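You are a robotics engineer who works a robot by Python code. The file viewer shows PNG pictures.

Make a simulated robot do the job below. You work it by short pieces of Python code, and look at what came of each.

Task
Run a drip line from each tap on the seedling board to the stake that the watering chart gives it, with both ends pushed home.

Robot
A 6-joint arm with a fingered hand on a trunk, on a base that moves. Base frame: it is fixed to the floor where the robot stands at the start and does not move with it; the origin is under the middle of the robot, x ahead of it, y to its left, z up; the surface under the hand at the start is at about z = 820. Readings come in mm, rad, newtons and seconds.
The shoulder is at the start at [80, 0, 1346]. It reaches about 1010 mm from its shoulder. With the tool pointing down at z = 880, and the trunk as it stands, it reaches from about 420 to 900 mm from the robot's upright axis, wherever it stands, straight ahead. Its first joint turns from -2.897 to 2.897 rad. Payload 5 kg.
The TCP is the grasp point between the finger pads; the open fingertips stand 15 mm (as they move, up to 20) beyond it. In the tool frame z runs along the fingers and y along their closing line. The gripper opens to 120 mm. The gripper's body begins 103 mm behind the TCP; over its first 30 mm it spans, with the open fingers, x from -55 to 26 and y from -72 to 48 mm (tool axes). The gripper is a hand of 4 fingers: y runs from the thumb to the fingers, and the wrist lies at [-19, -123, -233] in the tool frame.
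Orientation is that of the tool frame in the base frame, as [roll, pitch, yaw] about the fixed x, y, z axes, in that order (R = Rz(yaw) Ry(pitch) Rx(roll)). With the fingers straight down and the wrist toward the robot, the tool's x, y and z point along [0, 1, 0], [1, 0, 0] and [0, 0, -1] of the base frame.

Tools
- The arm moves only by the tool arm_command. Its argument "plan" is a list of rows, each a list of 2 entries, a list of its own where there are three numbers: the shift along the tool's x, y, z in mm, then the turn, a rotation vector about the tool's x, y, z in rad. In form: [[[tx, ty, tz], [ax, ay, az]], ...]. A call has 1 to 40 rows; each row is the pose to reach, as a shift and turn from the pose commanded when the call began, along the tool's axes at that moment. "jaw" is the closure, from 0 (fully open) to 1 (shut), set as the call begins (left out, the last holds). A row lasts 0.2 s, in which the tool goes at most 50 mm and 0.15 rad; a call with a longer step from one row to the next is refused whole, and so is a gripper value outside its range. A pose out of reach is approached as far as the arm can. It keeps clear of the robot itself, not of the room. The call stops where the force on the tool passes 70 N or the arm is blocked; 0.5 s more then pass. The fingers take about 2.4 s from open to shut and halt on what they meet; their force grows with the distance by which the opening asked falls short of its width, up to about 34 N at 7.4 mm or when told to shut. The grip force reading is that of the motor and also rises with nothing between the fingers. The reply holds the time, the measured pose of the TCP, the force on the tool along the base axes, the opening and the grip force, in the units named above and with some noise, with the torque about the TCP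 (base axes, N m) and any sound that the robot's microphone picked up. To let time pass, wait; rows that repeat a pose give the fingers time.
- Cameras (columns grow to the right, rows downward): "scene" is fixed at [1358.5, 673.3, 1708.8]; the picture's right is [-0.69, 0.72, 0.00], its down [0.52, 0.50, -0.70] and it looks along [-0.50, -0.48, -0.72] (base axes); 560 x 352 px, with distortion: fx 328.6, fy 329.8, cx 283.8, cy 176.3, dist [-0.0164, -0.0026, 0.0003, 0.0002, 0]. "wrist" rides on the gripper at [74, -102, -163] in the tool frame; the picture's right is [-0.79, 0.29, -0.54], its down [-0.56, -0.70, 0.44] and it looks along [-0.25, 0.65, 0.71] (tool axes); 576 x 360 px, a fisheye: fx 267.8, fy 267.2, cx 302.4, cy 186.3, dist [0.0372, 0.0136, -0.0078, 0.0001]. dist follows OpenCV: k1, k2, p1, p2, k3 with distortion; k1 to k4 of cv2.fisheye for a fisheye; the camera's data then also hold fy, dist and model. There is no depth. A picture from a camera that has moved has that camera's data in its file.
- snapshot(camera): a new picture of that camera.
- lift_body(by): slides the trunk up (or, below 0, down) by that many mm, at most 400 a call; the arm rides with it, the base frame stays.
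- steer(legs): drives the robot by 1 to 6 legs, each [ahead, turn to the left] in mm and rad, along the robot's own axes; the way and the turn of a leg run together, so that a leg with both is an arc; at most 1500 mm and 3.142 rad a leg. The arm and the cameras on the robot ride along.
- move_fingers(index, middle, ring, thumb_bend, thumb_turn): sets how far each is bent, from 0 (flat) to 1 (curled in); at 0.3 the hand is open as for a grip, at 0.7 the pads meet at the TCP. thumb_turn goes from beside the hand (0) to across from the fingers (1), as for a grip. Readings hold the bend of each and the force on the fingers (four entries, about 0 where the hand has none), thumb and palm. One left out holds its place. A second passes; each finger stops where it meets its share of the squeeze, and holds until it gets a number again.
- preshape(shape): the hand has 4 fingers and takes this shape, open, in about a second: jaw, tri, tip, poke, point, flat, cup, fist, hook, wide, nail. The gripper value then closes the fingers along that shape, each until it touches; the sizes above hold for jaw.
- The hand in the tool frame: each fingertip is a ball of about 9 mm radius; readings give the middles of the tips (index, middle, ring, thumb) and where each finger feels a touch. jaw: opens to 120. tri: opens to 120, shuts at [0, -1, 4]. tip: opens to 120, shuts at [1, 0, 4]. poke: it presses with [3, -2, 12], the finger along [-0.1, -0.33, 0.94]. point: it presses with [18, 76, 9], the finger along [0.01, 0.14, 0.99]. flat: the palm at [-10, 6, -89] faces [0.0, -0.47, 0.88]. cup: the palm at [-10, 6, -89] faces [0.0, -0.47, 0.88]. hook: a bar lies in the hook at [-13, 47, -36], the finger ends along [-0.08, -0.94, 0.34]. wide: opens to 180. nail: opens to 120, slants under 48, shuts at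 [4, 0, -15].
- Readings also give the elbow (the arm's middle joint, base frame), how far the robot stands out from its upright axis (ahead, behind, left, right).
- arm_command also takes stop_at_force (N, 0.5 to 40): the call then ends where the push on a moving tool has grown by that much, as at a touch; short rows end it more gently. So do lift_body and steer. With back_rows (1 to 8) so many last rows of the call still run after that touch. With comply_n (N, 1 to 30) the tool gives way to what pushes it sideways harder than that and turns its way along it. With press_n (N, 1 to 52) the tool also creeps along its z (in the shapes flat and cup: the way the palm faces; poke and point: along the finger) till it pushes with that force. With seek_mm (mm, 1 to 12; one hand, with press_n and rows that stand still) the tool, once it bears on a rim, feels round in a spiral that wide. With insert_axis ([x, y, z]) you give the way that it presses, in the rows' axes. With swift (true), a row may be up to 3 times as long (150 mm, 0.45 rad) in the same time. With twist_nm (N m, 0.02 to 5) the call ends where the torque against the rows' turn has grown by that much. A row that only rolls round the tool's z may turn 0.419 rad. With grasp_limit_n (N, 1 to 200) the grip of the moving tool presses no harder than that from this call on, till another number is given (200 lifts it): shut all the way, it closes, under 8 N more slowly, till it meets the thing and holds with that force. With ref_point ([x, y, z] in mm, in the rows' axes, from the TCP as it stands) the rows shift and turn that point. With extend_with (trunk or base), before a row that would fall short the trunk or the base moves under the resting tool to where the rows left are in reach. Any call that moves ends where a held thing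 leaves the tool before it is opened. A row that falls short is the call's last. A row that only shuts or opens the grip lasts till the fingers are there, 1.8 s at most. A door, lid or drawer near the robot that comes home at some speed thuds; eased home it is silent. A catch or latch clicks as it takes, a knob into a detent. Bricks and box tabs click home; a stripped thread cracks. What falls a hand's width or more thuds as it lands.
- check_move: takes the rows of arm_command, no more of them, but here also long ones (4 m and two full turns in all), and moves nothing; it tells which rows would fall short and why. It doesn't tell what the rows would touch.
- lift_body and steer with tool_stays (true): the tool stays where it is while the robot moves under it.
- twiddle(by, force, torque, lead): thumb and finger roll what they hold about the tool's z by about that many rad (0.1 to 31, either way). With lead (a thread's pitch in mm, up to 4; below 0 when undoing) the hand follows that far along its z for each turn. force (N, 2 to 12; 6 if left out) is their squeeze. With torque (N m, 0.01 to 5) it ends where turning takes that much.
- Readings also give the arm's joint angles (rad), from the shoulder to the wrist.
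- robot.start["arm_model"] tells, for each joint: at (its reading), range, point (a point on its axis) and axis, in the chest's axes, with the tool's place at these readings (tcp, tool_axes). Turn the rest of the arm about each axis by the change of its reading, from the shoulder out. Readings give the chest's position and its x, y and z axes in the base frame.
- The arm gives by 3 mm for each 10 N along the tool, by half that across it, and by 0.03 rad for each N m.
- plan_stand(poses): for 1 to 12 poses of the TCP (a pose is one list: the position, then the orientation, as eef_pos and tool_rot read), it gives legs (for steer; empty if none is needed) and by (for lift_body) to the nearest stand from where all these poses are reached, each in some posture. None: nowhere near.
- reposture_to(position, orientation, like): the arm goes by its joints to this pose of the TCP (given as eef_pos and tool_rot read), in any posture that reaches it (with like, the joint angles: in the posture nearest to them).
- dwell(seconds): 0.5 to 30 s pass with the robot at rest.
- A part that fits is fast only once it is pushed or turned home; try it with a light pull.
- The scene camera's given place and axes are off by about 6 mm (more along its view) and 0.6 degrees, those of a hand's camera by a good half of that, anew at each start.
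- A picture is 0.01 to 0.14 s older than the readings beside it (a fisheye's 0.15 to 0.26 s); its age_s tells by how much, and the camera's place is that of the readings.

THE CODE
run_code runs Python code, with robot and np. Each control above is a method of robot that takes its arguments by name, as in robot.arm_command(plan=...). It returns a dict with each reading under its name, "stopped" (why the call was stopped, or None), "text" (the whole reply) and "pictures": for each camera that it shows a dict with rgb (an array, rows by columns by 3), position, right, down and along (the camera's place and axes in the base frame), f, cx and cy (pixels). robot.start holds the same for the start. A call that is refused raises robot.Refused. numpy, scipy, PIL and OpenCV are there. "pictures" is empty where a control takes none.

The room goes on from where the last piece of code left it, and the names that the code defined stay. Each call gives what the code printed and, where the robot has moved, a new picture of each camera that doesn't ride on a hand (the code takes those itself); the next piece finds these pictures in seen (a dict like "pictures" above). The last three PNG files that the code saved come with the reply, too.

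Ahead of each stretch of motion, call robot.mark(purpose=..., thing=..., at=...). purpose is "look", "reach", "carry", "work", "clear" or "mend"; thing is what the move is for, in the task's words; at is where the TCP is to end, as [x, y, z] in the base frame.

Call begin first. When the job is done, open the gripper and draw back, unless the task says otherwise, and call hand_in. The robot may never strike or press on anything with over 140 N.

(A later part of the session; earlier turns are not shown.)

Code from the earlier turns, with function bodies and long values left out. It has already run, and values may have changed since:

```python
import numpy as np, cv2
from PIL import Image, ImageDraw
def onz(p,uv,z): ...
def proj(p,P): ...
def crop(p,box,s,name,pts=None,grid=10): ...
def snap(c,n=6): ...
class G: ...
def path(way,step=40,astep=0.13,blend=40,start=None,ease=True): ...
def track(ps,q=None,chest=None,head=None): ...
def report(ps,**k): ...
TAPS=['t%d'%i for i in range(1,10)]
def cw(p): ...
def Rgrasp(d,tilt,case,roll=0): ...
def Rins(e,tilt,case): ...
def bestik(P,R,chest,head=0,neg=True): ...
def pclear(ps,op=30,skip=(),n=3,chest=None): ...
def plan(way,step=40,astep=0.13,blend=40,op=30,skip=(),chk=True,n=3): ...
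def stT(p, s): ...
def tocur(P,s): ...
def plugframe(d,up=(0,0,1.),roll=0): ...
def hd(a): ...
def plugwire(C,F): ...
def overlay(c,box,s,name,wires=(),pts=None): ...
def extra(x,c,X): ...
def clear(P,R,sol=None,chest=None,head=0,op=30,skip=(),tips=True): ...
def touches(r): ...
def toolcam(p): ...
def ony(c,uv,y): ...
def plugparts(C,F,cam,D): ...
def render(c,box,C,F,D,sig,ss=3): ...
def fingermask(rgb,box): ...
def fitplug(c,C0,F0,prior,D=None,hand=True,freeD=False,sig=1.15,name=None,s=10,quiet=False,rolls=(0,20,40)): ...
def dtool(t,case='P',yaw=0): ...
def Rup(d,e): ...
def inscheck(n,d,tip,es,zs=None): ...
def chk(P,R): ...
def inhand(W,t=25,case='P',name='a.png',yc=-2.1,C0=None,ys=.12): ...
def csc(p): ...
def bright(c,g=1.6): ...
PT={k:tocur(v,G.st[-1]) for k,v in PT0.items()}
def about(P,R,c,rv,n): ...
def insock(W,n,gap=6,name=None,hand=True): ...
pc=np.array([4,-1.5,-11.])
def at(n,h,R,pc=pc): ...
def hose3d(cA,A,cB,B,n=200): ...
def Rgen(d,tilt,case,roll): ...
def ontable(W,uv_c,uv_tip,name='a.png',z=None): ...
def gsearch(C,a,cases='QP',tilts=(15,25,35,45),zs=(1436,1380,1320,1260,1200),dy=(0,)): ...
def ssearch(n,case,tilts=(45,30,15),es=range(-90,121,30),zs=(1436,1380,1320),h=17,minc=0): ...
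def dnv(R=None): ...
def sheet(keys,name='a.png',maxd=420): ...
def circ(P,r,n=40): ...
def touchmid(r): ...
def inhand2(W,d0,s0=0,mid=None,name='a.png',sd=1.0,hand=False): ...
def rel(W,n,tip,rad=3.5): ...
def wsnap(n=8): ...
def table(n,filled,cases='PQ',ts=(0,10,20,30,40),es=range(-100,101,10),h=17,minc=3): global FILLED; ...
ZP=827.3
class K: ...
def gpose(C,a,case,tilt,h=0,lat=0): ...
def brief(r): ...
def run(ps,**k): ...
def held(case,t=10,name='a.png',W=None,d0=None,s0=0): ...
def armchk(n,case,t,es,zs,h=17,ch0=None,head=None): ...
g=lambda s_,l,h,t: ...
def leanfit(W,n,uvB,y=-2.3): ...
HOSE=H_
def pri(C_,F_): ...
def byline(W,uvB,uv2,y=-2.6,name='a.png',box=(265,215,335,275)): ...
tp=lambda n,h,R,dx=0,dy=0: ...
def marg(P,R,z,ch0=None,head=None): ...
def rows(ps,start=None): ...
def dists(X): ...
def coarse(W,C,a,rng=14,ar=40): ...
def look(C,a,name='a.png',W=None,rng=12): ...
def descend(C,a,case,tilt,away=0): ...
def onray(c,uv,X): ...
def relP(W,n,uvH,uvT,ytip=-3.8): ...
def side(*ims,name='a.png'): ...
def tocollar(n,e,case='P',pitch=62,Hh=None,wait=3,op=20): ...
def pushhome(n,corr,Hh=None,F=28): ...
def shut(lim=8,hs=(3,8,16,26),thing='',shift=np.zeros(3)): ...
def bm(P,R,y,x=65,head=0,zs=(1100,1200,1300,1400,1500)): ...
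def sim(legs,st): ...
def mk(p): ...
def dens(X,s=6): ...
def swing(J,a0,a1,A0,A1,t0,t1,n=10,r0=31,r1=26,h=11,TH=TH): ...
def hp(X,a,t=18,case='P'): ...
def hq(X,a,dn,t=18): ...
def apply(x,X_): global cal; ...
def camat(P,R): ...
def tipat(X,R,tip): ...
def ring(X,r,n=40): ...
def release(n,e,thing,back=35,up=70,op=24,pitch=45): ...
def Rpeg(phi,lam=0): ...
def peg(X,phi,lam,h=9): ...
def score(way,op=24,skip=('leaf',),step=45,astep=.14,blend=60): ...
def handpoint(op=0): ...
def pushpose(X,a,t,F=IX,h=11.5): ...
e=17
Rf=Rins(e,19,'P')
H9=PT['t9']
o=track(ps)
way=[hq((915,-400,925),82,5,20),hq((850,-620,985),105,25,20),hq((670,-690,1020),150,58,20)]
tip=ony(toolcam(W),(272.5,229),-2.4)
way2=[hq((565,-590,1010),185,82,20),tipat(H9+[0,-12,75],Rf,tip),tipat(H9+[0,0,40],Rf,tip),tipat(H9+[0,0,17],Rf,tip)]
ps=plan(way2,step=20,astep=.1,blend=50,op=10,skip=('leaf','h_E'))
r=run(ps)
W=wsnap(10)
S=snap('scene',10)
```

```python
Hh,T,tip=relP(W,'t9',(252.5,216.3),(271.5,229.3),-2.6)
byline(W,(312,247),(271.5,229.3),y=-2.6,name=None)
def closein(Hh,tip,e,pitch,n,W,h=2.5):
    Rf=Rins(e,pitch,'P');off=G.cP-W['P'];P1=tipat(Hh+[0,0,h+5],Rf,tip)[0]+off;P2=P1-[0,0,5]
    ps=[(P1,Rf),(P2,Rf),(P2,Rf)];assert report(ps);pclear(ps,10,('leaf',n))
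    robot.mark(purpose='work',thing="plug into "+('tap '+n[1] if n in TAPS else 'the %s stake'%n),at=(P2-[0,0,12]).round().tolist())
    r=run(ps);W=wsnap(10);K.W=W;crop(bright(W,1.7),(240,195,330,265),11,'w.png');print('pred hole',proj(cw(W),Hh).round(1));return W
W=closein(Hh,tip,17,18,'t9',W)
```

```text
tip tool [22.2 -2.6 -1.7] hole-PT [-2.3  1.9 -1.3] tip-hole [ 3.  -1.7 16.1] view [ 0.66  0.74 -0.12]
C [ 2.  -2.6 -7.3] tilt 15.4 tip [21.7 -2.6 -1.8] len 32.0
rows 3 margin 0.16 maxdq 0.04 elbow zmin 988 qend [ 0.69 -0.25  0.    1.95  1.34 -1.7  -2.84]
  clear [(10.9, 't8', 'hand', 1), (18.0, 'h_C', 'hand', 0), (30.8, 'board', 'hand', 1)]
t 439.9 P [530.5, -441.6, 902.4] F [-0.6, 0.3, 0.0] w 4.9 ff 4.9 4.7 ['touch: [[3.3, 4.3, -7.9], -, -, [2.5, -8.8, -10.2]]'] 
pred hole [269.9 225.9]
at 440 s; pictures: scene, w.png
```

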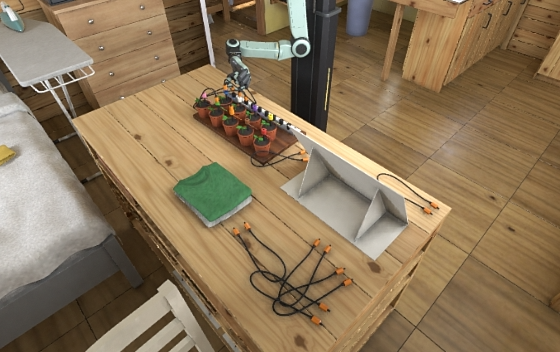

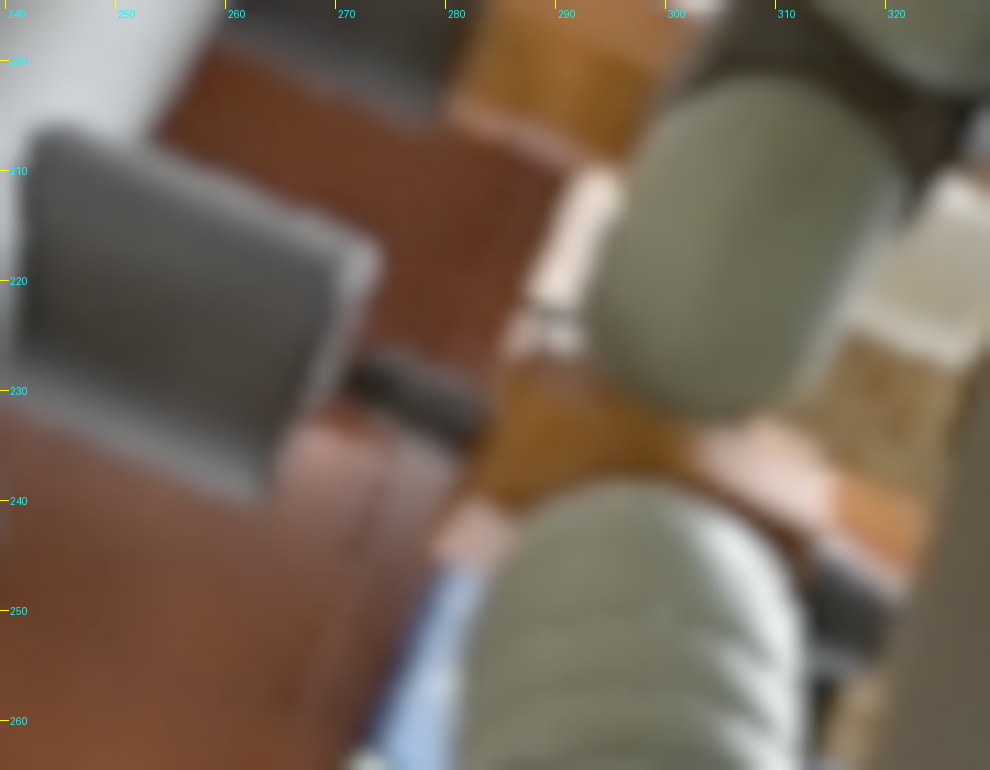

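```python
Hh,T,tip=relP(W,'t9',(268.7,228.7),(271.2,228.6),-2.6)
def seat(Hh,T,deep=4.5,gain=1.0,F=6):
    d=(Hh-T)*[gain,gain,1];P=G.cP+[d[0],d[1],0];R=G.cR;h=-d[2]
    r=run([(P-[0,0,z],R) for z in(max(h-1.5,0),h+.5,h+2,h+3.3,h+deep)],stop_at_force=F)
    W=wsnap(10);K.W=W;crop(bright(W,1.8),(250,205,330,265),12,'w.png');print('pred hole',proj(cw(W),Hh).round(1));return W
print(T-Hh)
```

```text
tip tool [22.8 -2.6 -2.3] hole-PT [-0.6  0.5 -1.3] tip-hole [-1.8 -0.8  1.7] view [ 0.68  0.73 -0.04]
[-1.75 -0.76  1.69]
at 440 s; pictures: none, as the robot has not moved
```

```python
W=seat(Hh,T,gain=.7)
```

```text
t 441.8 P [531.5, -440.6, 897.7] F [0.6, -0.6, 1.0] w 4.3 ff 8.2 9.6 ['touch: [[2.1, 3.6, -8.2], -, -, [2.9, -9.2, -8.9]]'] stopped in row 5: the force on the tool changed by as much as was aske
pred hole [274.3 230.9]
at 442 s; pictures: scene, w.png
```

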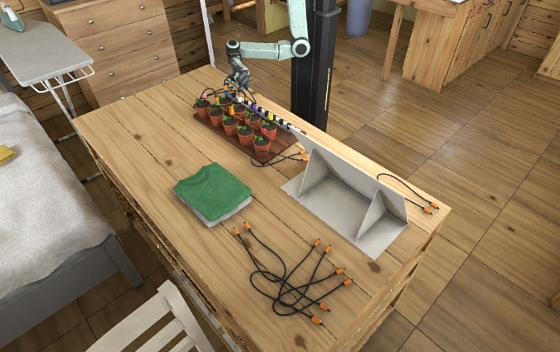

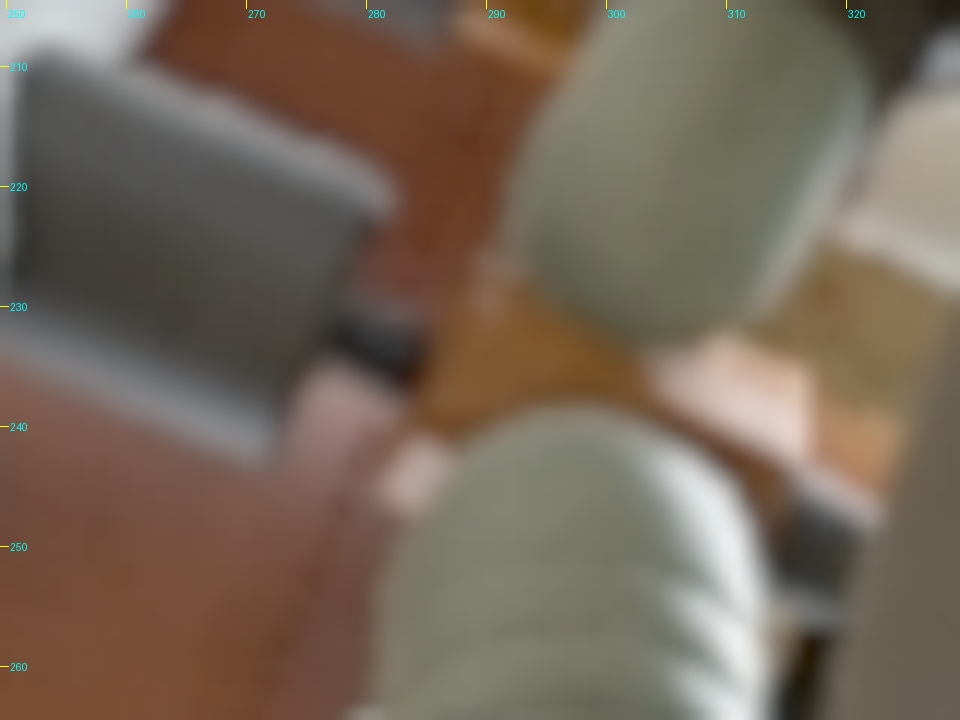

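```python
Hh=(onray(cw(W),(277,231.5),PT['t9'])+PT['t9'])/2;print(Hh)
for e in(10,13,16):
    for p in(54,58,62):
        R=Rins(e,p,'P');print(e,p,[(marg(Hh+[0,0,h]-R@pc,R,G.chest[2]),clear(Hh+[0,0,h]-R@pc,R,op=op,skip=('leaf','t9'))[0][:2]) for h,op in((34,20),(22,8))])
```

```text
[ 524.86 -446.98  881.16]
10 54 [(0.14, (5.6, 't8')), (0.16, (4.0, 't8'))]
10 58 [(0.09, (5.5, 't8')), (0.12, (3.9, 't8'))]
10 62 [(0.05, (5.4, 't8')), (0.07, (3.8, 't8'))]
13 54 [(0.1, (6.9, 't8')), (0.13, (5.1, 't8'))]
13 58 [(0.06, (6.8, 't8')), (0.08, (5.0, 't8'))]
13 62 [(0.02, (6.6, 't8')), (0.04, (4.8, 't8'))]
16 54 [(0.07, (8.4, 't8')), (0.09, (6.4, 't8'))]
16 58 [(0.02, (8.2, 't8')), (0.05, (6.2, 't8'))]
16 62 [(-0.02, (8.0, 't8')), (0.01, (6.0, 't8'))]
at 442 s; pictures: none, as the robot has not moved
```

```python
e_=tocollar('t9',12,pitch=57,Hh=Hh,op=19,wait=2)
```

```text
rows 8 margin 0.08 maxdq 0.18 elbow zmin 983 qend [ 0.44 -0.04  0.    2.12  0.91 -1.92 -2.02]
  clear [(5.8, 't8', 'hand', 5), (9.3, 'h_C', 'hand', 6), (24.2, 'board', 'hand', 0)]
t 444.6 P [533.6, -442.8, 909.6] F [-0.5, 0.6, 0.1] w 20.3 ff 0.1 0.0 [] 
pc-hole [-0.6  0.5 33.8]
at 445 s; pictures: scene, a.png
```

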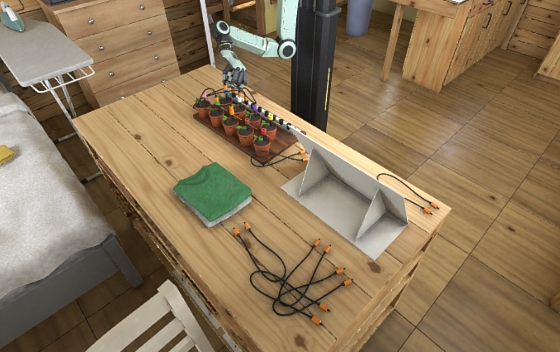

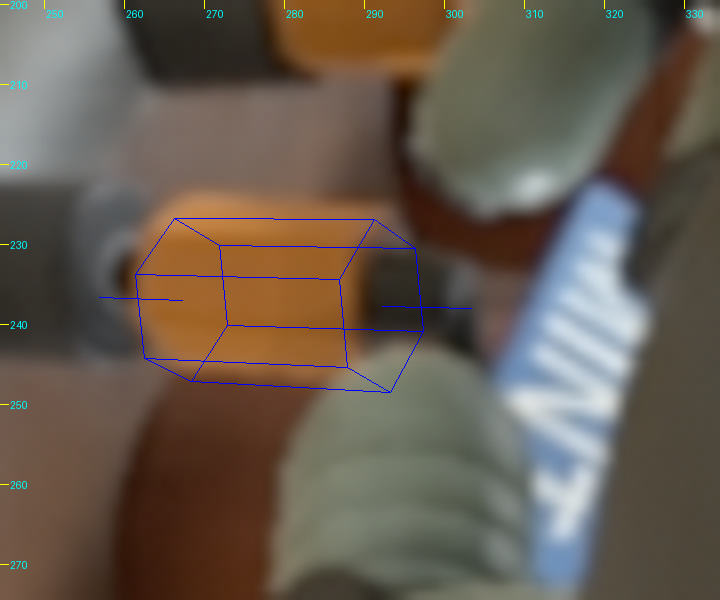

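```python
r=pushhome('t9',np.zeros(3),Hh)
```

```text
t 446.3 P [533.7, -441.0, 908.8] F [-0.6, 3.0, 1.8] w 1.4 ff 27.3 24.6 ['mean force: [-0.51, 1.31, 0.74]', 'touch: [[7.3, 4.8, -5.2], -, -, [3.2, -6.8, -7.9]]'] 
t 448.5 P [530.8, -439.4, 901.5] F [-3.4, 4.1, 26.6] w 3.0 ff 41.8 33.3 ['mean force: [-2.43, 4.96, 20.77]', 'touch: [[6.1, 5.1, -6.2], -, -, [3.0, -5.4, -8.8]]', 'heard: snap'] 
pc-hole [-2.2  1.7 27.1] SNAP
at 449 s; pictures: scene, a.png
```

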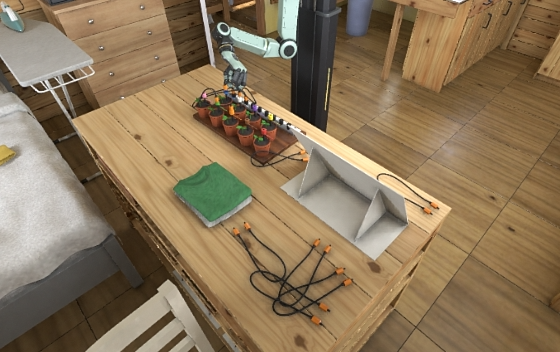

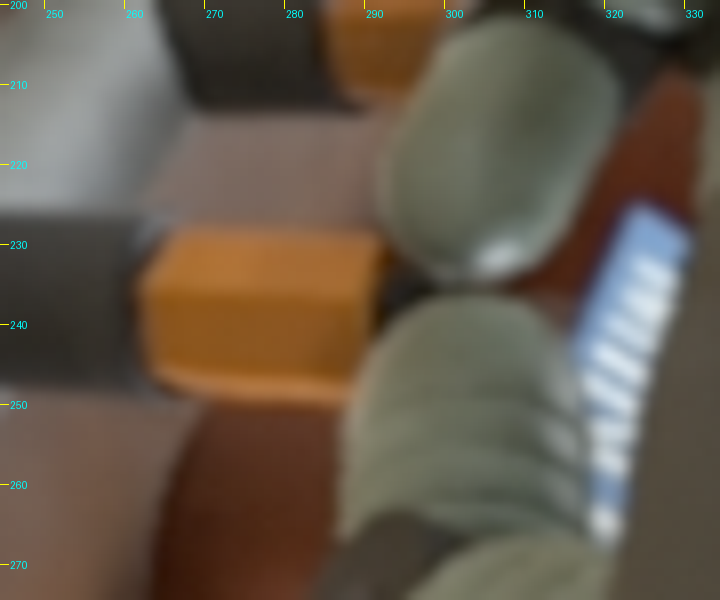

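```python
r=release('t9',12,'plug in tap 9',op=22,up=85,back=25,pitch=47)
W=wsnap(10);S=snap('scene',16)
Image.fromarray(np.clip(bright(W,1.3)['rgb'],0,255).astype(np.uint8)).resize((1152,720),Image.LANCZOS).save('w.png');crop(bright(S,1.3),(180,70,320,175),8,'s.png')
```

```text
rows 9 margin 0.03 maxdq 0.08 elbow zmin 984 qend [ 0.55 -0.08  0.    2.34  1.09 -1.98 -1.99]
t 450.8 P [510.5, -447.5, 986.8] F [-0.3, -0.6, -0.5] w 23.8 ff 0.0 0.0 []
at 451 s; pictures: scene, w.png, s.png
```

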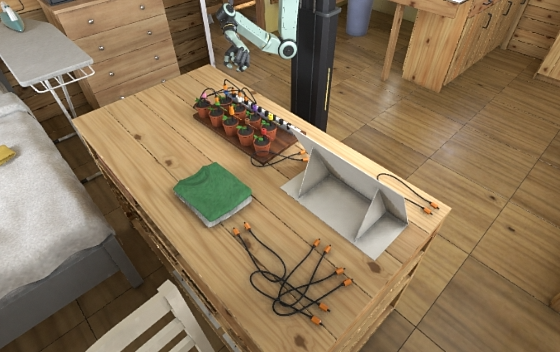

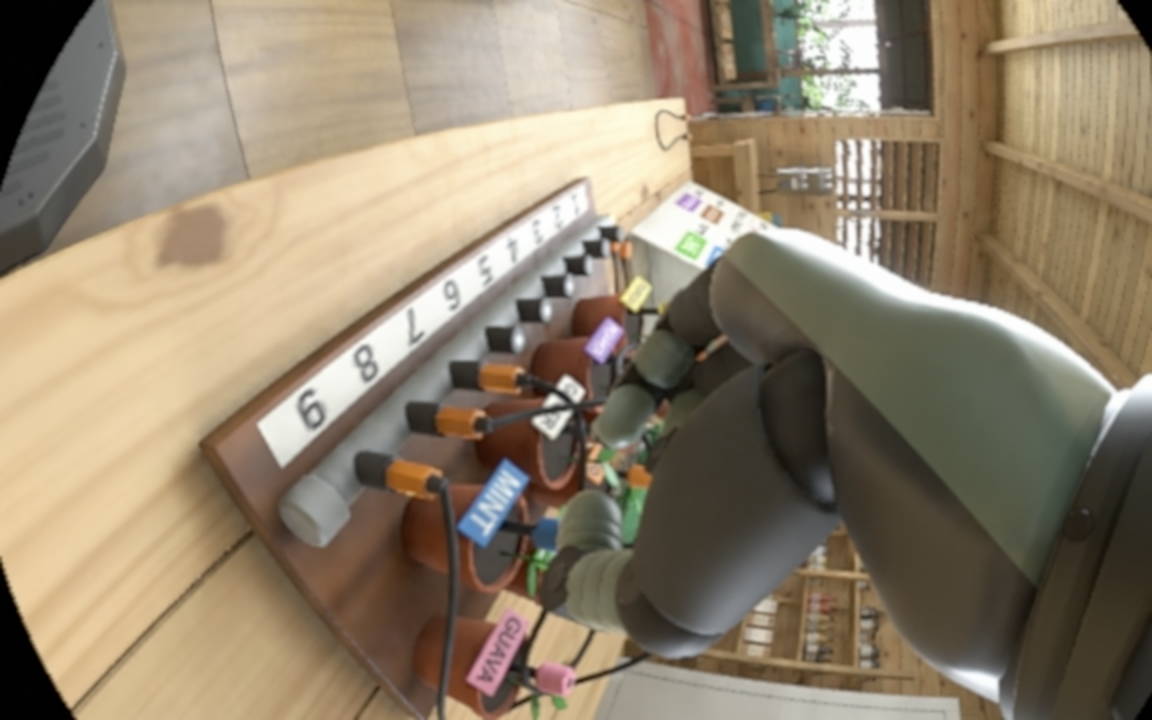

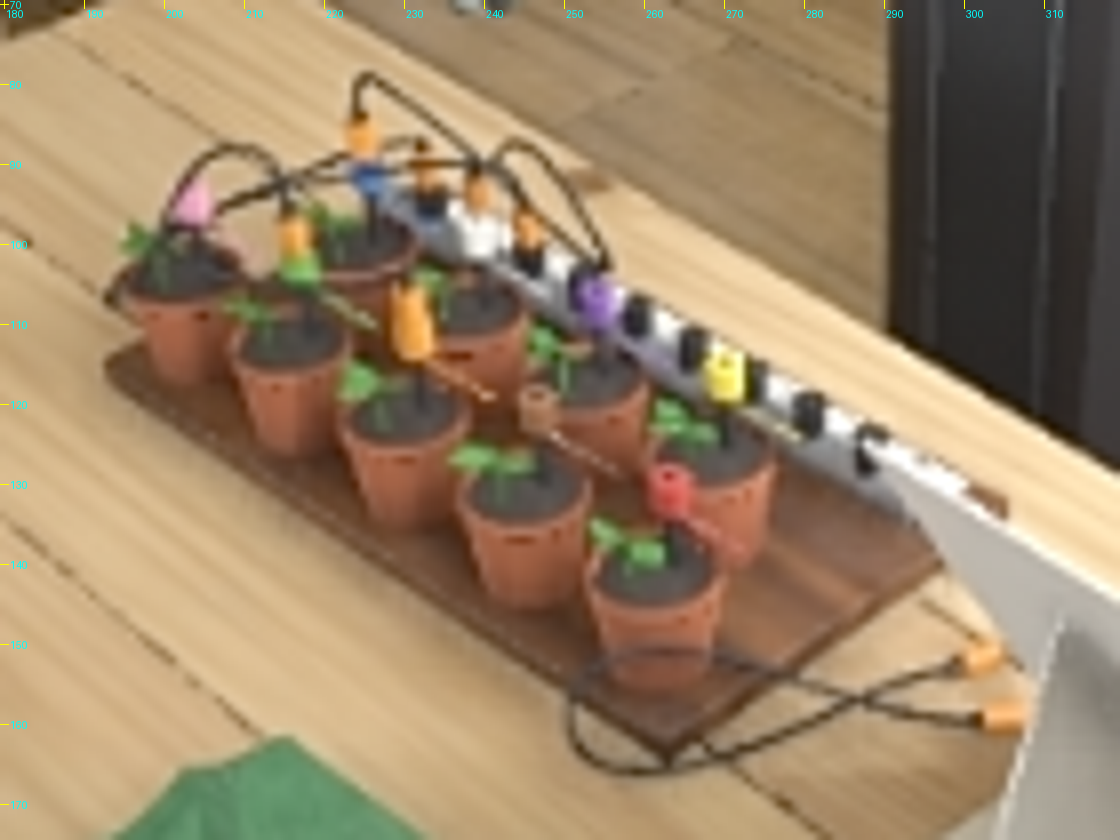

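```python
s_=csc(S)
B1=onz(s_,(302,151.6),ZP);B2=onz(s_,(304.8,159),ZP);print(B1,B2,[onz(s_,u,ZP).round() for u in((298.5,152.4),(305,150.8),(301,159.3),(287,157))])
HOSE['E']=dens(np.array([[682,-361,975],[686,-364,995],[700,-385,1005],[715,-420,985],[722,-460,940],[722,-495,890],[705,-520,868],[660,-520,875],[600,-495,895],[560,-470,908],[526,-447,912]],float))
for X,a_ in((B1,168),(B2,145)):
  for t in(15,22):
    for z in(1330,1360,1392):
        P,R=gpose(X,a_,'P',t,-1);ch=np.r_[G.chest[:2],z];s=bestik(P,R,ch,G.head)
        print(X[:2].round(),a_,t,z,None if s is None else (marg(P,R,z),clear(P,R,s,ch,G.head,op=26,skip=('leaf','table'))[:3]))
for z in(1360,1392,1420): print(z,[marg(PT[n]+[0,0,h]-Rins(e,p,'P')@pc,Rins(e,p,'P'),z) for n,e in(('t6',-28),('pink',20)) for p,h in((20,17),(58,30))])
```

```text
[571.7   32.55 827.3 ] [597.48  70.16 827.3 ] [array([585.,  25., 827.]), array([560.,  38., 827.]), array([609.,  60., 827.]), array([638.,  10., 827.])]
[572.  33.] 168 15 1330 (0.58, [(3.1, 'chart', 'hand'), (11.3, 'board', 'hand'), (27.0, 'red', 'hand')])
[572.  33.] 168 15 1360 (0.64, [(3.1, 'chart', 'hand'), (11.3, 'board', 'hand'), (27.0, 'red', 'hand')])
[572.  33.] 168 15 1392 (0.72, [(3.1, 'chart', 'hand'), (11.3, 'board', 'hand'), (27.0, 'red', 'hand')])
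[572.  33.] 168 22 1330 (0.55, [(0.6, 'chart', 'hand'), (8.3, 'red', 'hand'), (10.2, 'board', 'hand')])
[572.  33.] 168 22 1360 (0.62, [(0.6, 'chart', 'hand'), (8.3, 'red', 'hand'), (10.2, 'board', 'hand')])
[572.  33.] 168 22 1392 (0.7, [(0.6, 'chart', 'hand'), (8.3, 'red', 'hand'), (10.2, 'board', 'hand')])
[597.  70.] 145 15 1330 (0.78, [(-10.4, 'chart', 'hand'), (45.5, 'labels', 'hand'), (47.3, 'red', 'hand')])
[597.  70.] 145 15 1360 (0.86, [(-10.4, 'chart', 'hand'), (45.5, 'labels', 'hand'), (47.3, 'red', 'hand')])
[597.  70.] 145 15 1392 (0.89, [(-10.4, 'chart', 'hand'), (45.5, 'labels', 'hand'), (47.3, 'red', 'hand')])
[597.  70.] 145 22 1330 (0.79, [(-2.3, 'chart', 'hand'), (27.5, 'red', 'hand'), (28.8, 'labels', 'hand')])
[597.  70.] 145 22 1360 (0.86, [(-2.3, 'chart', 'hand'), (27.5, 'red', 'hand'), (28.8, 'labels', 'hand')])
[597.  70.] 145 22 1392 (0.81, [(-2.3, 'chart', 'hand'), (27.5, 'red', 'hand'), (28.8, 'labels', 'hand')])
1360 [0.35, 0.17, 0.39, -0.01]
1392 [0.45, 0.24, 0.38, 0.04]
1420 [0.53, 0.31, 0.31, 0.08]
at 451 s; pictures: none, as the robot has not moved
```

```python
aB=153;tl=18
for lat in(0,6): 
    P,R=gpose(B1,aB,'P',tl,-1,lat);print(clear(P,R,bestik(P,R,G.chest,G.head),G.chest,G.head,op=26,skip=('leaf','table'))[:3])
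Ph,Rh=gpose(B1,aB,'P',tl,28,15)
res=[]
for w1 in(((560,-450,1025),10,44),((570,-445,1030),8,45),((560,-440,1030),5,42)):
  for w2 in(((620,-270,1050),-10,55),((600,-230,1045),-15,60),((640,-260,1050),-15,60)):
    way=[(np.array(w1[0],float),Rins(w1[1],w1[2],'P')),(np.array(w2[0],float),Rins(w2[1],w2[2],'P')),(np.array([585,-10,975.]),Rgrasp(aB,0,'P')),(Ph,Rh)]
    m,b,ps=score(way);res.append((m,b,way,ps));print(w1,w2,m,b)
```

```text
[(4.2, 'chart', 'hand'), (12.4, 'board', 'hand'), (17.9, 'yellow', 'hand')]
[(7.8, 'board', 'hand'), (9.7, 'chart', 'hand'), (13.9, 'yellow', 'hand')]
((560, -450, 1025), 10, 44) ((620, -270, 1050), -10, 55) 0.05 (8.6, 'board', 'hand', 15)
((560, -450, 1025), 10, 44) ((600, -230, 1045), -15, 60) 0.05 (8.6, 'board', 'hand', 15)
((560, -450, 1025), 10, 44) ((640, -260, 1050), -15, 60) 0.05 (8.6, 'board', 'hand', 15)
((570, -445, 1030), 8, 45) ((620, -270, 1050), -10, 55) 0.05 (8.6, 'board', 'hand', 15)
((570, -445, 1030), 8, 45) ((600, -230, 1045), -15, 60) 0.05 (8.6, 'board', 'hand', 15)
((570, -445, 1030), 8, 45) ((640, -260, 1050), -15, 60) 0.05 (8.6, 'board', 'hand', 16)
((560, -440, 1030), 5, 42) ((620, -270, 1050), -10, 55) 0.08 (8.6, 'board', 'hand', 15)
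((560, -440, 1030), 5, 42) ((600, -230, 1045), -15, 60) 0.08 (8.6, 'board', 'hand', 15)
((560, -440, 1030), 5, 42) ((640, -260, 1050), -15, 60) 0.08 (8.6, 'board', 'hand', 15)
at 451 s; pictures: none, as the robot has not moved
```

```python
Ph,Rh=gpose(B1,aB,'P',tl,30,10)
way=[(np.array([560,-440,1030.]),Rins(5,42,'P')),(np.array([620,-270,1050.]),Rins(-10,55,'P')),(np.array([585,-10,975.]),Rgrasp(aB,0,'P')),(Ph+[0,0,35],Rh),(Ph,Rh)]
ps=plan(way,step=42,astep=.14,blend=60,op=26,skip=('leaf',),n=5)
robot.mark(purpose='reach',thing="drip line's plug (for tap 6)",at=gpose(B1,aB,'P',tl)[0].round().tolist())
r=run(ps,jaw=1-26/120)
C,a=look(B1,aB)
crop(bright(K.W,1.1),(200,150,400,330),5,'w.png')
```

```text
rows 17 margin 0.07 maxdq 0.16 elbow zmin 985 qend [-0.63  0.43  0.    1.32  0.55 -1.29 -0.41]
  clear [(12.6, 'board', 'hand', 16), (18.3, 'chart', 'hand', 16), (32.2, 'yellow', 'hand', 16), (42.6, 'red', 'hand', 16), (43.6, 'h_C', 'hand', 3)]
t 454.5 P [569.7, 22.8, 842.1] F [0.2, 0.1, 0.8] w 26.4 ff 0.1 0.0 [] 
cost 0.103 [570.41  29.74 827.25] heading 158.5 slope -0.07
at 455 s; pictures: scene, a.png, w.png
```

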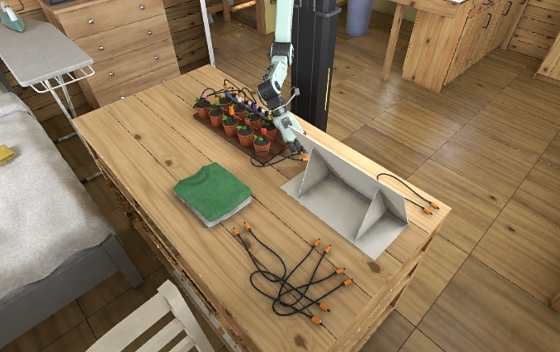

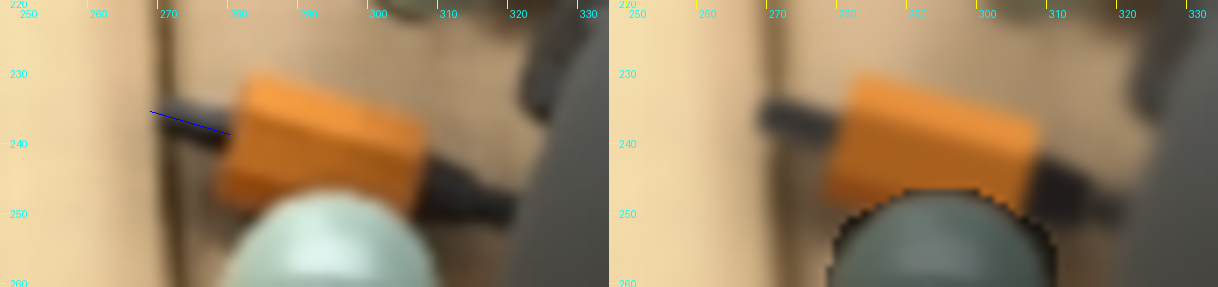

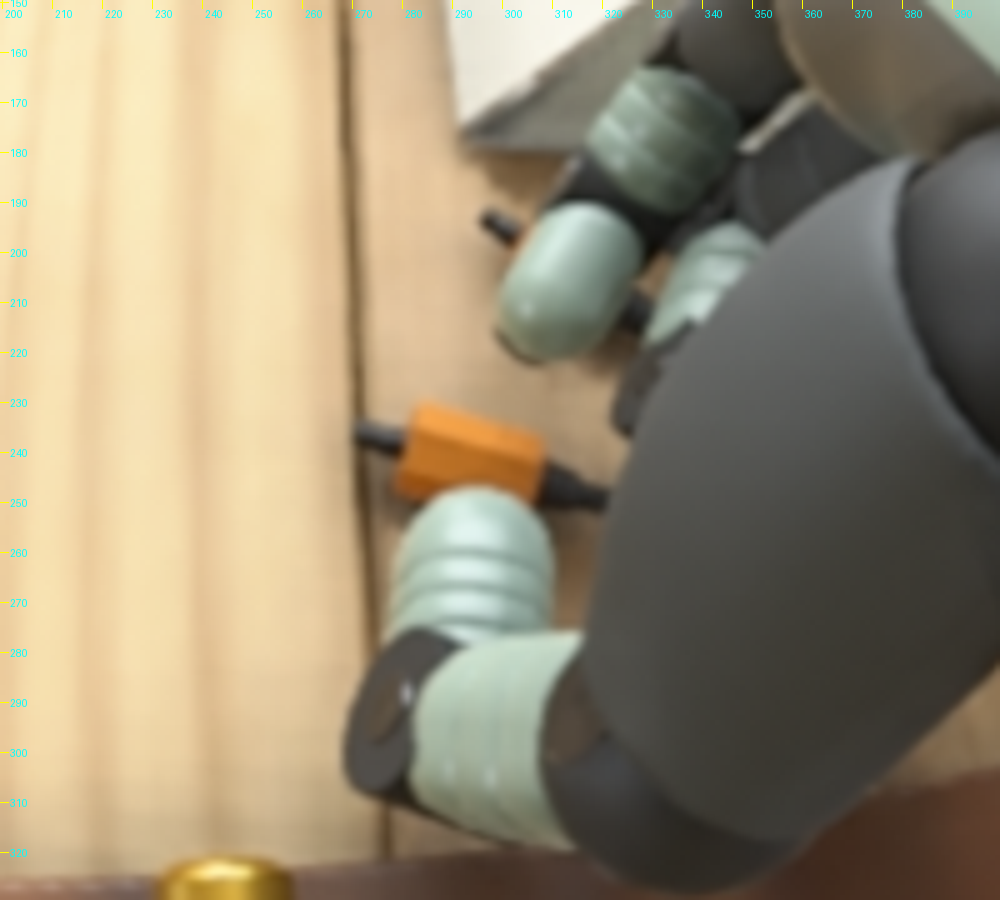

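```python
def descend(C,a,case,tilt,away=0,lat=0):
    R=Rgrasp(a,tilt,case);off=np.r_[(G.cP-G.P)[:2],0]*0.5
    f=lambda h,l:(gpose(C,a,case,tilt,h,l*away+lat)[0]+off,R);h0=(G.P-f(0,0)[0])[2]
    if away: seq=[(20,7),(14,7),(9,7),(9,13),(9,19),(5,19),(2,19),(-1,19),(-4,19),(-7,19)]
    else: seq=[(h,0) for h in(20,14,9,5,2,-1,-4,-7)]
    seq=[x for x in seq if x[0]<h0-2 or x[1]>7]
    r=run([f(*x) for x in seq],stop_at_force=3.5);dz=(G.P-f(0,0)[0])[2]
    print('touch',[None if t is None else t.round(1) for t in touches(r)],'dz %.1f'%dz)
    W=wsnap(6);K.W=W;crop(bright(W,1.2),(250,180,350,280),8,'w.png');return dz
a=157;print(clear(*gpose(C,a,'P',tl,-1,4),op=26,skip=('leaf','table'))[:3])
dz=descend(C,a,'P',tl,lat=4)
```

```text
[(6.2, 'board', 'hand'), (8.9, 'chart', 'hand'), (15.6, 'yellow', 'hand')]
t 456.6 P [569.9, 28.0, 815.7] F [-0.2, 3.9, 0.5] w 26.0 ff 0.4 3.8 ['touch: [[-2.8, 16.0, -5.8], -, -, [-5.4, -58.3, -26.4]]'] stopped in row 7: the force on the tool changed by as much as was aske
touch [array([580.2,  41. , 820.3]), None, None, array([559.6, -30.8, 839.3])] dz 0.6
at 457 s; pictures: scene, w.png
```

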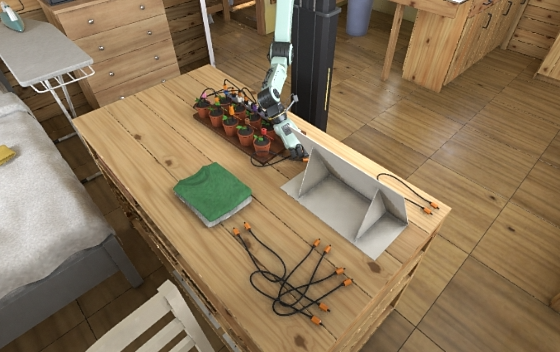

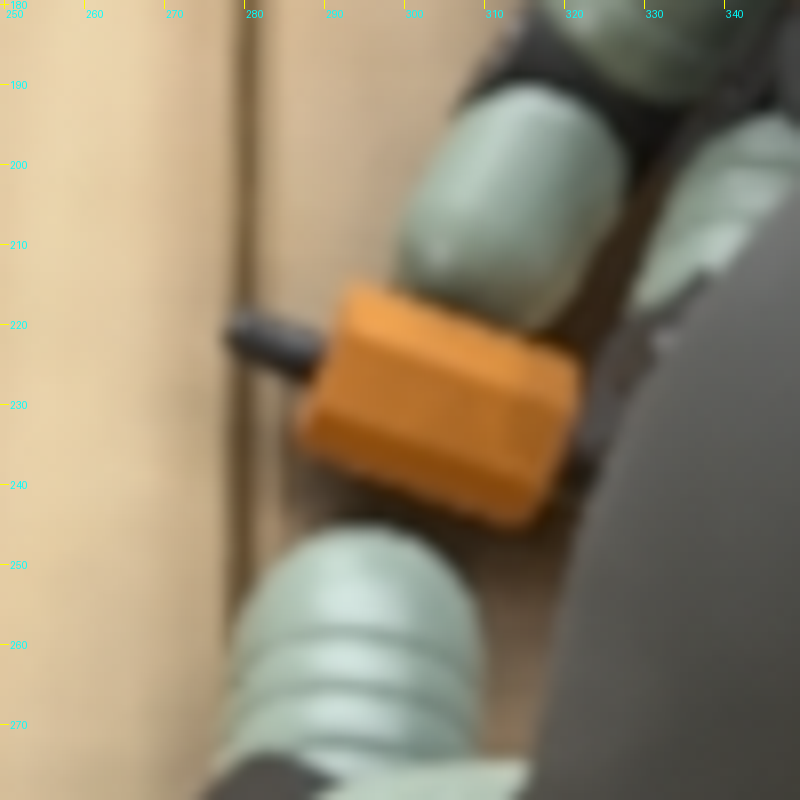

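```python
r=shut(8,(3,8,16,30),"drip line's plug (for tap 6)",shift=-2.5*hd(a+90))
W=wsnap(6);crop(bright(W,1.2),(250,190,340,280),9,'w.png');print(r['touch'],r['fingertips'])
held('P',18,W=W)
```

```text
t 457.7 P [569.8, 29.3, 815.4] F [-1.2, 1.6, 3.9] w 26.3 ff 0.2 3.6 ['mean force: [-1.46, 1.49, 2.79]', 'touch: [-, -, -, [-1.7, -16.5, -5.7]]'] 
t 459.6 P [571.1, 27.7, 813.5] F [0.1, -0.4, 2.7] w 8.9 ff 5.7 6.0 ['mean force: [-0.6, -0.54, 2.38]', 'touch: [[3.1, 5.6, -12.6], -, -, [1.8, -9.4, -12.8]]'] 
t 460.8 P [571.0, 28.8, 843.7] F [0.8, -0.6, -0.7] w 9.0 ff 2.7 2.4 ['touch: [[3.9, 5.3, -14.2], -, -, [3.4, -9.6, -13.5]]'] 
[[3.9, 5.3, -14.2], None, None, [3.4, -9.6, -13.5]] [[4.6, 11.0, -13.8], [-11.0, -3.4, -65.6], [-33.3, -5.4, -73.8], [3.1, -16.9, -16.9]]
cost 0.162 C [ 2.78 -2.15 -9.8 ] d [ 0.96 -0.18  0.22] tilt 13.0 yaw -10.2 tip [22.43 -5.77 -5.25] pinch along 1.6 off [ 0.03 -0.52 -0.55]
at 461 s; pictures: scene, w.png, a.png
```

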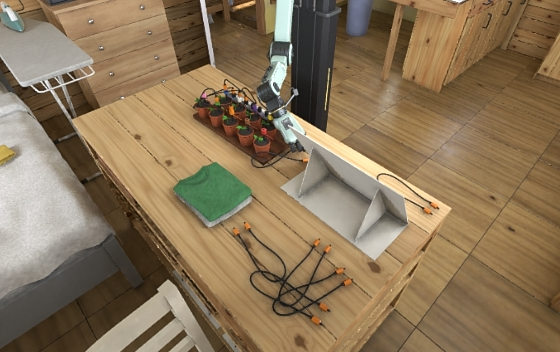

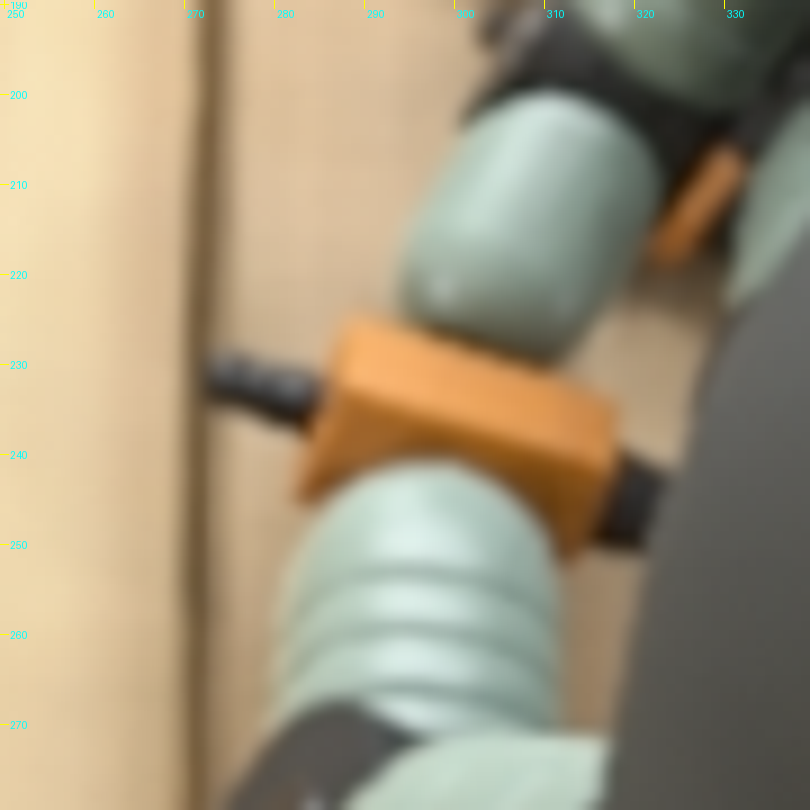

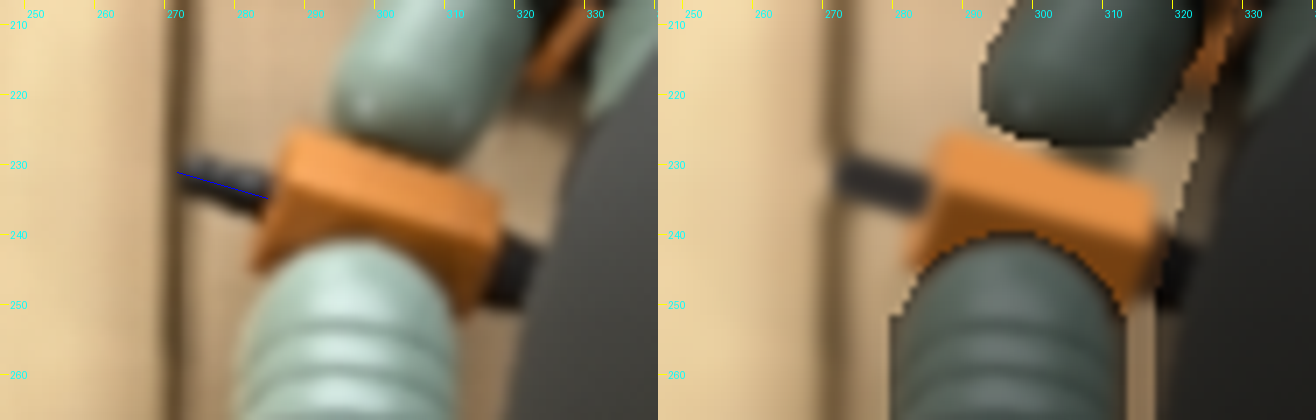

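```python
tip=ony(toolcam(W),(272,231),-3);print(tip);e=-28;Rf=Rins(e,20,'P');H6=PT['t6']
for far in((485,-385,985),(500,-390,1010),(470,-380,960)):
  for e2 in(-28,-10):
    way=[hq((555,5,950),155,15,20),hq((510,-110,1010),155,55,20),hq((490,-250,1000),e2+180,80,20),hq(far,e2+180,85,20),tipat(H6+[-10,0,65],Rf,tip),tipat(H6+[0,0,35],Rf,tip),tipat(H6+[0,0,17],Rf,tip)]
    print(far,e2,score(way,10,step=22,astep=.1,blend=40)[:2])
```

```text
[21.05 -3.   -0.73]
(485, -385, 985) -28 (0.07, (22.4, 't7', 'hand', 31))
(485, -385, 985) -10 (0.05, (22.4, 't7', 'hand', 30))
(500, -390, 1010) -28 (0.03, (22.4, 't7', 'hand', 31))
(500, -390, 1010) -10 (0.03, (22.4, 't7', 'hand', 31))
(470, -380, 960) -28 (0.11, (22.4, 't7', 'hand', 31))
(470, -380, 960) -10 (0.07, (22.4, 't7', 'hand', 30))
at 461 s; pictures: none, as the robot has not moved
```

```python
way=[hq((555,5,950),155,15,20),hq((505,-130,1015),153,58,20)]
ps=plan(way,step=20,astep=.1,blend=40,op=10,skip=('leaf',))
robot.mark(purpose='carry',thing="drip line's plug (for tap 6)",at=tipat(H6+[0,0,17],Rf,tip)[0].round().tolist())
r=run(ps)
W=wsnap(8);S=snap('scene',10)
Image.fromarray(np.clip(bright(W,1.1)['rgb'],0,255).astype(np.uint8)).resize((1152,720),Image.LANCZOS).save('w.png');crop(bright(S,1.3),(210,70,330,180),8,'s.png')
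```

```text
rows 15 margin 0.25 maxdq 0.10 elbow zmin 989 qend [-0.93  0.05  0.    2.32 -0.38 -1.54 -0.57]
  clear [(23.8, 'board', 'hand', 0), (26.5, 'chart', 'hand', 0), (41.3, 'yellow', 'hand', 0)]
t 464.4 P [517.1, -132.2, 1010.6] F [0.3, 0.1, -0.6] w 6.0 ff 4.4 4.5 ['touch: [[2.4, 4.2, -8.1], -, -, [3.1, -10.7, -7.9]]']
at 464 s; pictures: scene, w.png, s.png
```

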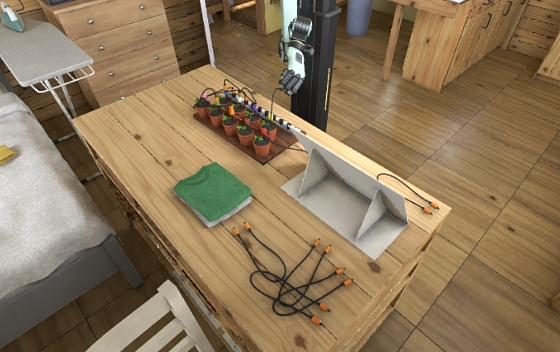

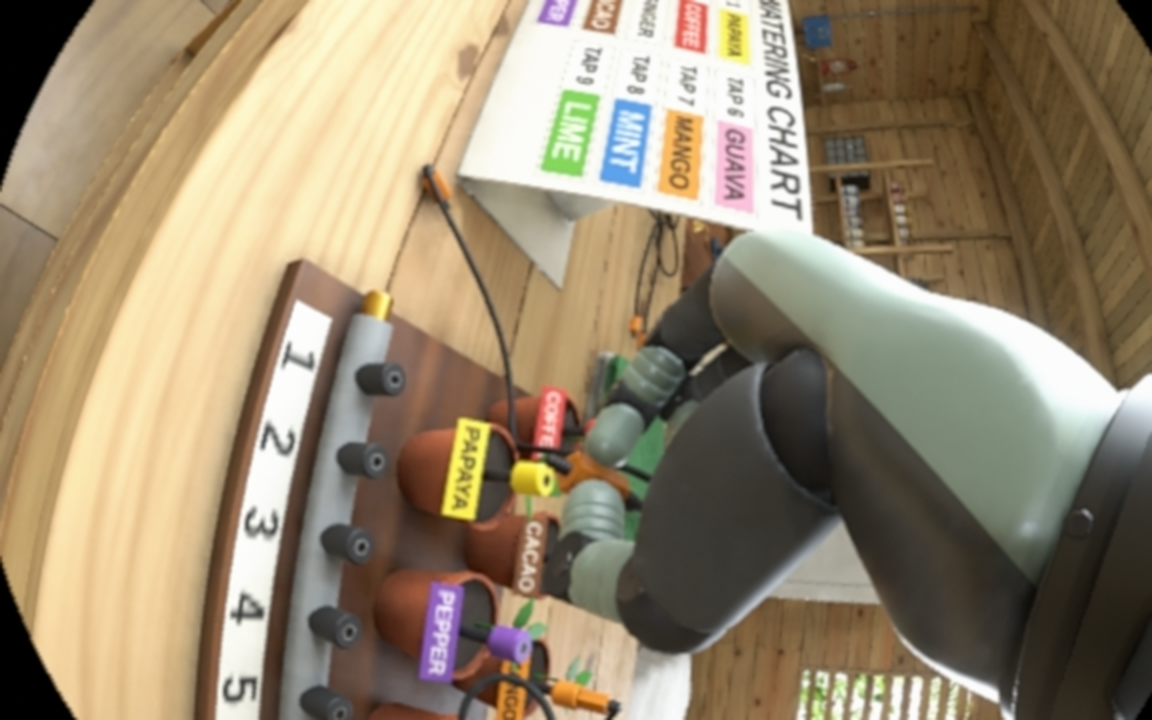

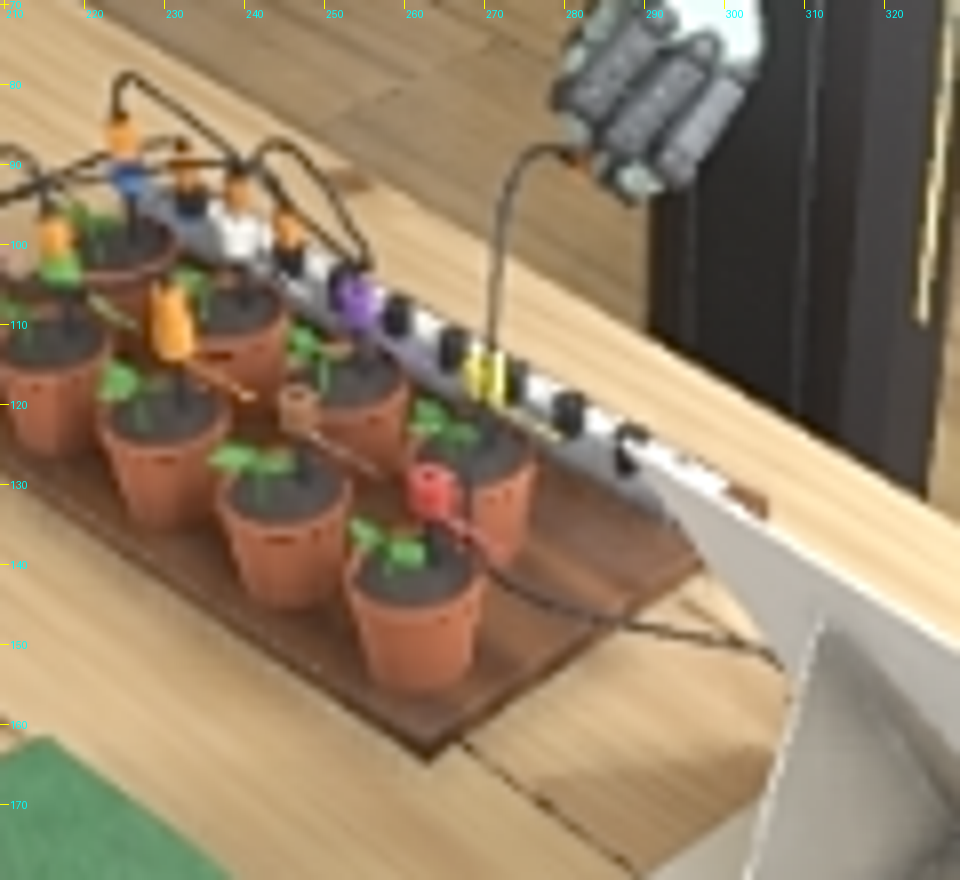

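```python
tip=ony(toolcam(W),(272,228),-3)
for w1 in((470,-170,1110),(490,-190,1130),(450,-160,1080),(440,-170,1050)):
  for w2 in((470,-290,1050),(450,-280,1000)):
    way=[hq(w1,153,85,20),hq(w2,152,88,20),hq((470,-370,965),152,88,20),tipat(H6+[-10,0,60],Rf,tip),tipat(H6+[0,0,35],Rf,tip),tipat(H6+[0,0,17],Rf,tip)]
    print(w1,w2,score(way,10,step=22,astep=.1,blend=40)[:2])
crop(bright(W,1.1),(190,60,260,130),10,'w.png')
```

```text
(470, -170, 1110) (470, -290, 1050) (-0.01, (19.2, 't7', 'hand', 22))
(470, -170, 1110) (450, -280, 1000) (0.06, (19.2, 't7', 'hand', 23))
(490, -190, 1130) (470, -290, 1050) (-0.02, (19.2, 't7', 'hand', 23))
(490, -190, 1130) (450, -280, 1000) (0.01, (19.2, 't7', 'hand', 24))
(450, -160, 1080) (470, -290, 1050) (0.0, (19.2, 't7', 'hand', 22))
(450, -160, 1080) (450, -280, 1000) (0.1, (19.2, 't7', 'hand', 22))
(440, -170, 1050) (470, -290, 1050) (0.01, (19.2, 't7', 'hand', 22))
(440, -170, 1050) (450, -280, 1000) (0.11, (19.2, 't7', 'hand', 21))
at 464 s; pictures: w.png
```

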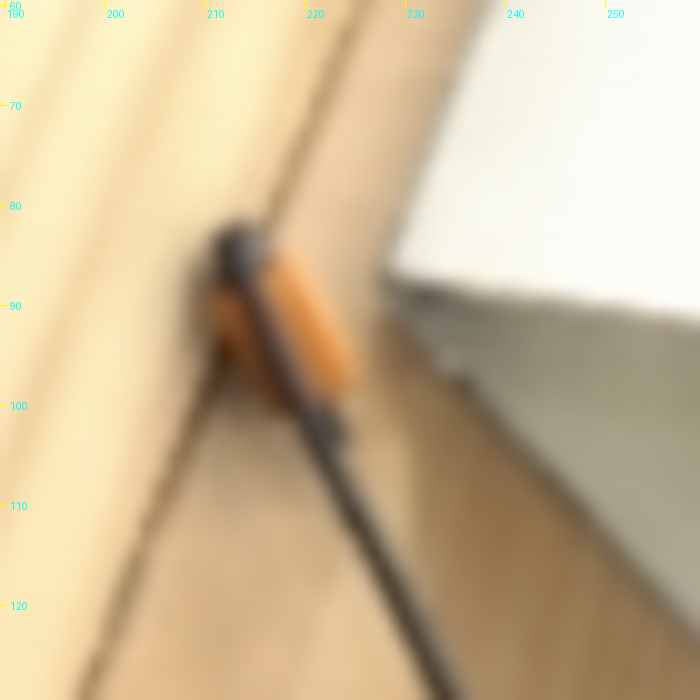

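```python
c=cw(W);print('joint',onz(c,(213.5,84),830).round(),'tip',onz(c,(222.5,104),ZP).round())
for a_ in(65,80,100):
  for y in(70,50,30,10):
    print(a_,y,[(x,)+clear(*gpose(np.array([x,y],float),a_,'P',18,-1),op=26,skip=('leaf','table'))[0][:2] for x in(480,510,530,550,580)])
print([marg(*gpose(np.array([530,45.]),75,'P',18),z) for z in(1392,1420)])
```

```text
joint [548.  82. 830.] tip [580.  67. 827.]
65 70 [(480, 31.0, 'board'), (510, 25.8, 'board'), (530, 25.8, 'board'), (550, 26.3, 'board'), (580, 20.8, 'chart')]
65 50 [(480, 13.3, 'board'), (510, 6.5, 'board'), (530, 7.1, 'board'), (550, 13.3, 'board'), (580, 13.3, 'board')]
65 30 [(480, -1.7, 'board'), (510, -10.1, 'board'), (530, -6.4, 'board'), (550, -1.7, 'board'), (580, -1.7, 'board')]
65 10 [(480, -4.5, 'board'), (510, -21.3, 'board'), (530, -14.3, 'board'), (550, -8.3, 'board'), (580, -2.0, 'board')]
80 70 [(480, 29.9, 'board'), (510, 26.6, 'board'), (530, 27.1, 'board'), (550, 26.0, 'chart'), (580, 24.2, 'chart')]
80 50 [(480, 12.1, 'board'), (510, 12.0, 'board'), (530, 16.5, 'board'), (550, 19.5, 'board'), (580, 19.5, 'board')]
80 30 [(480, -6.5, 'board'), (510, -6.8, 'board'), (530, 1.8, 'board'), (550, 1.8, 'board'), (580, 1.8, 'board')]
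80 10 [(480, -12.0, 'board'), (510, -16.6, 'board'), (530, -10.2, 'board'), (550, -9.1, 'board'), (580, -2.0, 'board')]
100 70 [(480, 33.5, 'board'), (510, 28.2, 'chart'), (530, 16.9, 'chart'), (550, 13.1, 'chart'), (580, 16.7, 'chart')]
100 50 [(480, 20.0, 'board'), (510, 21.5, 'board'), (530, 25.1, 'board'), (550, 29.1, 'board'), (580, 25.6, 'labels')]
100 30 [(480, 5.9, 'board'), (510, 5.1, 'board'), (530, 5.1, 'board'), (550, 12.9, 'board'), (580, 12.9, 'board')]
100 10 [(480, -9.9, 'board'), (510, -9.1, 'board'), (530, -9.1, 'board'), (550, -1.3, 'board'), (580, -1.3, 'board')]
[0.7, 0.76]
at 464 s; pictures: none, as the robot has not moved
```

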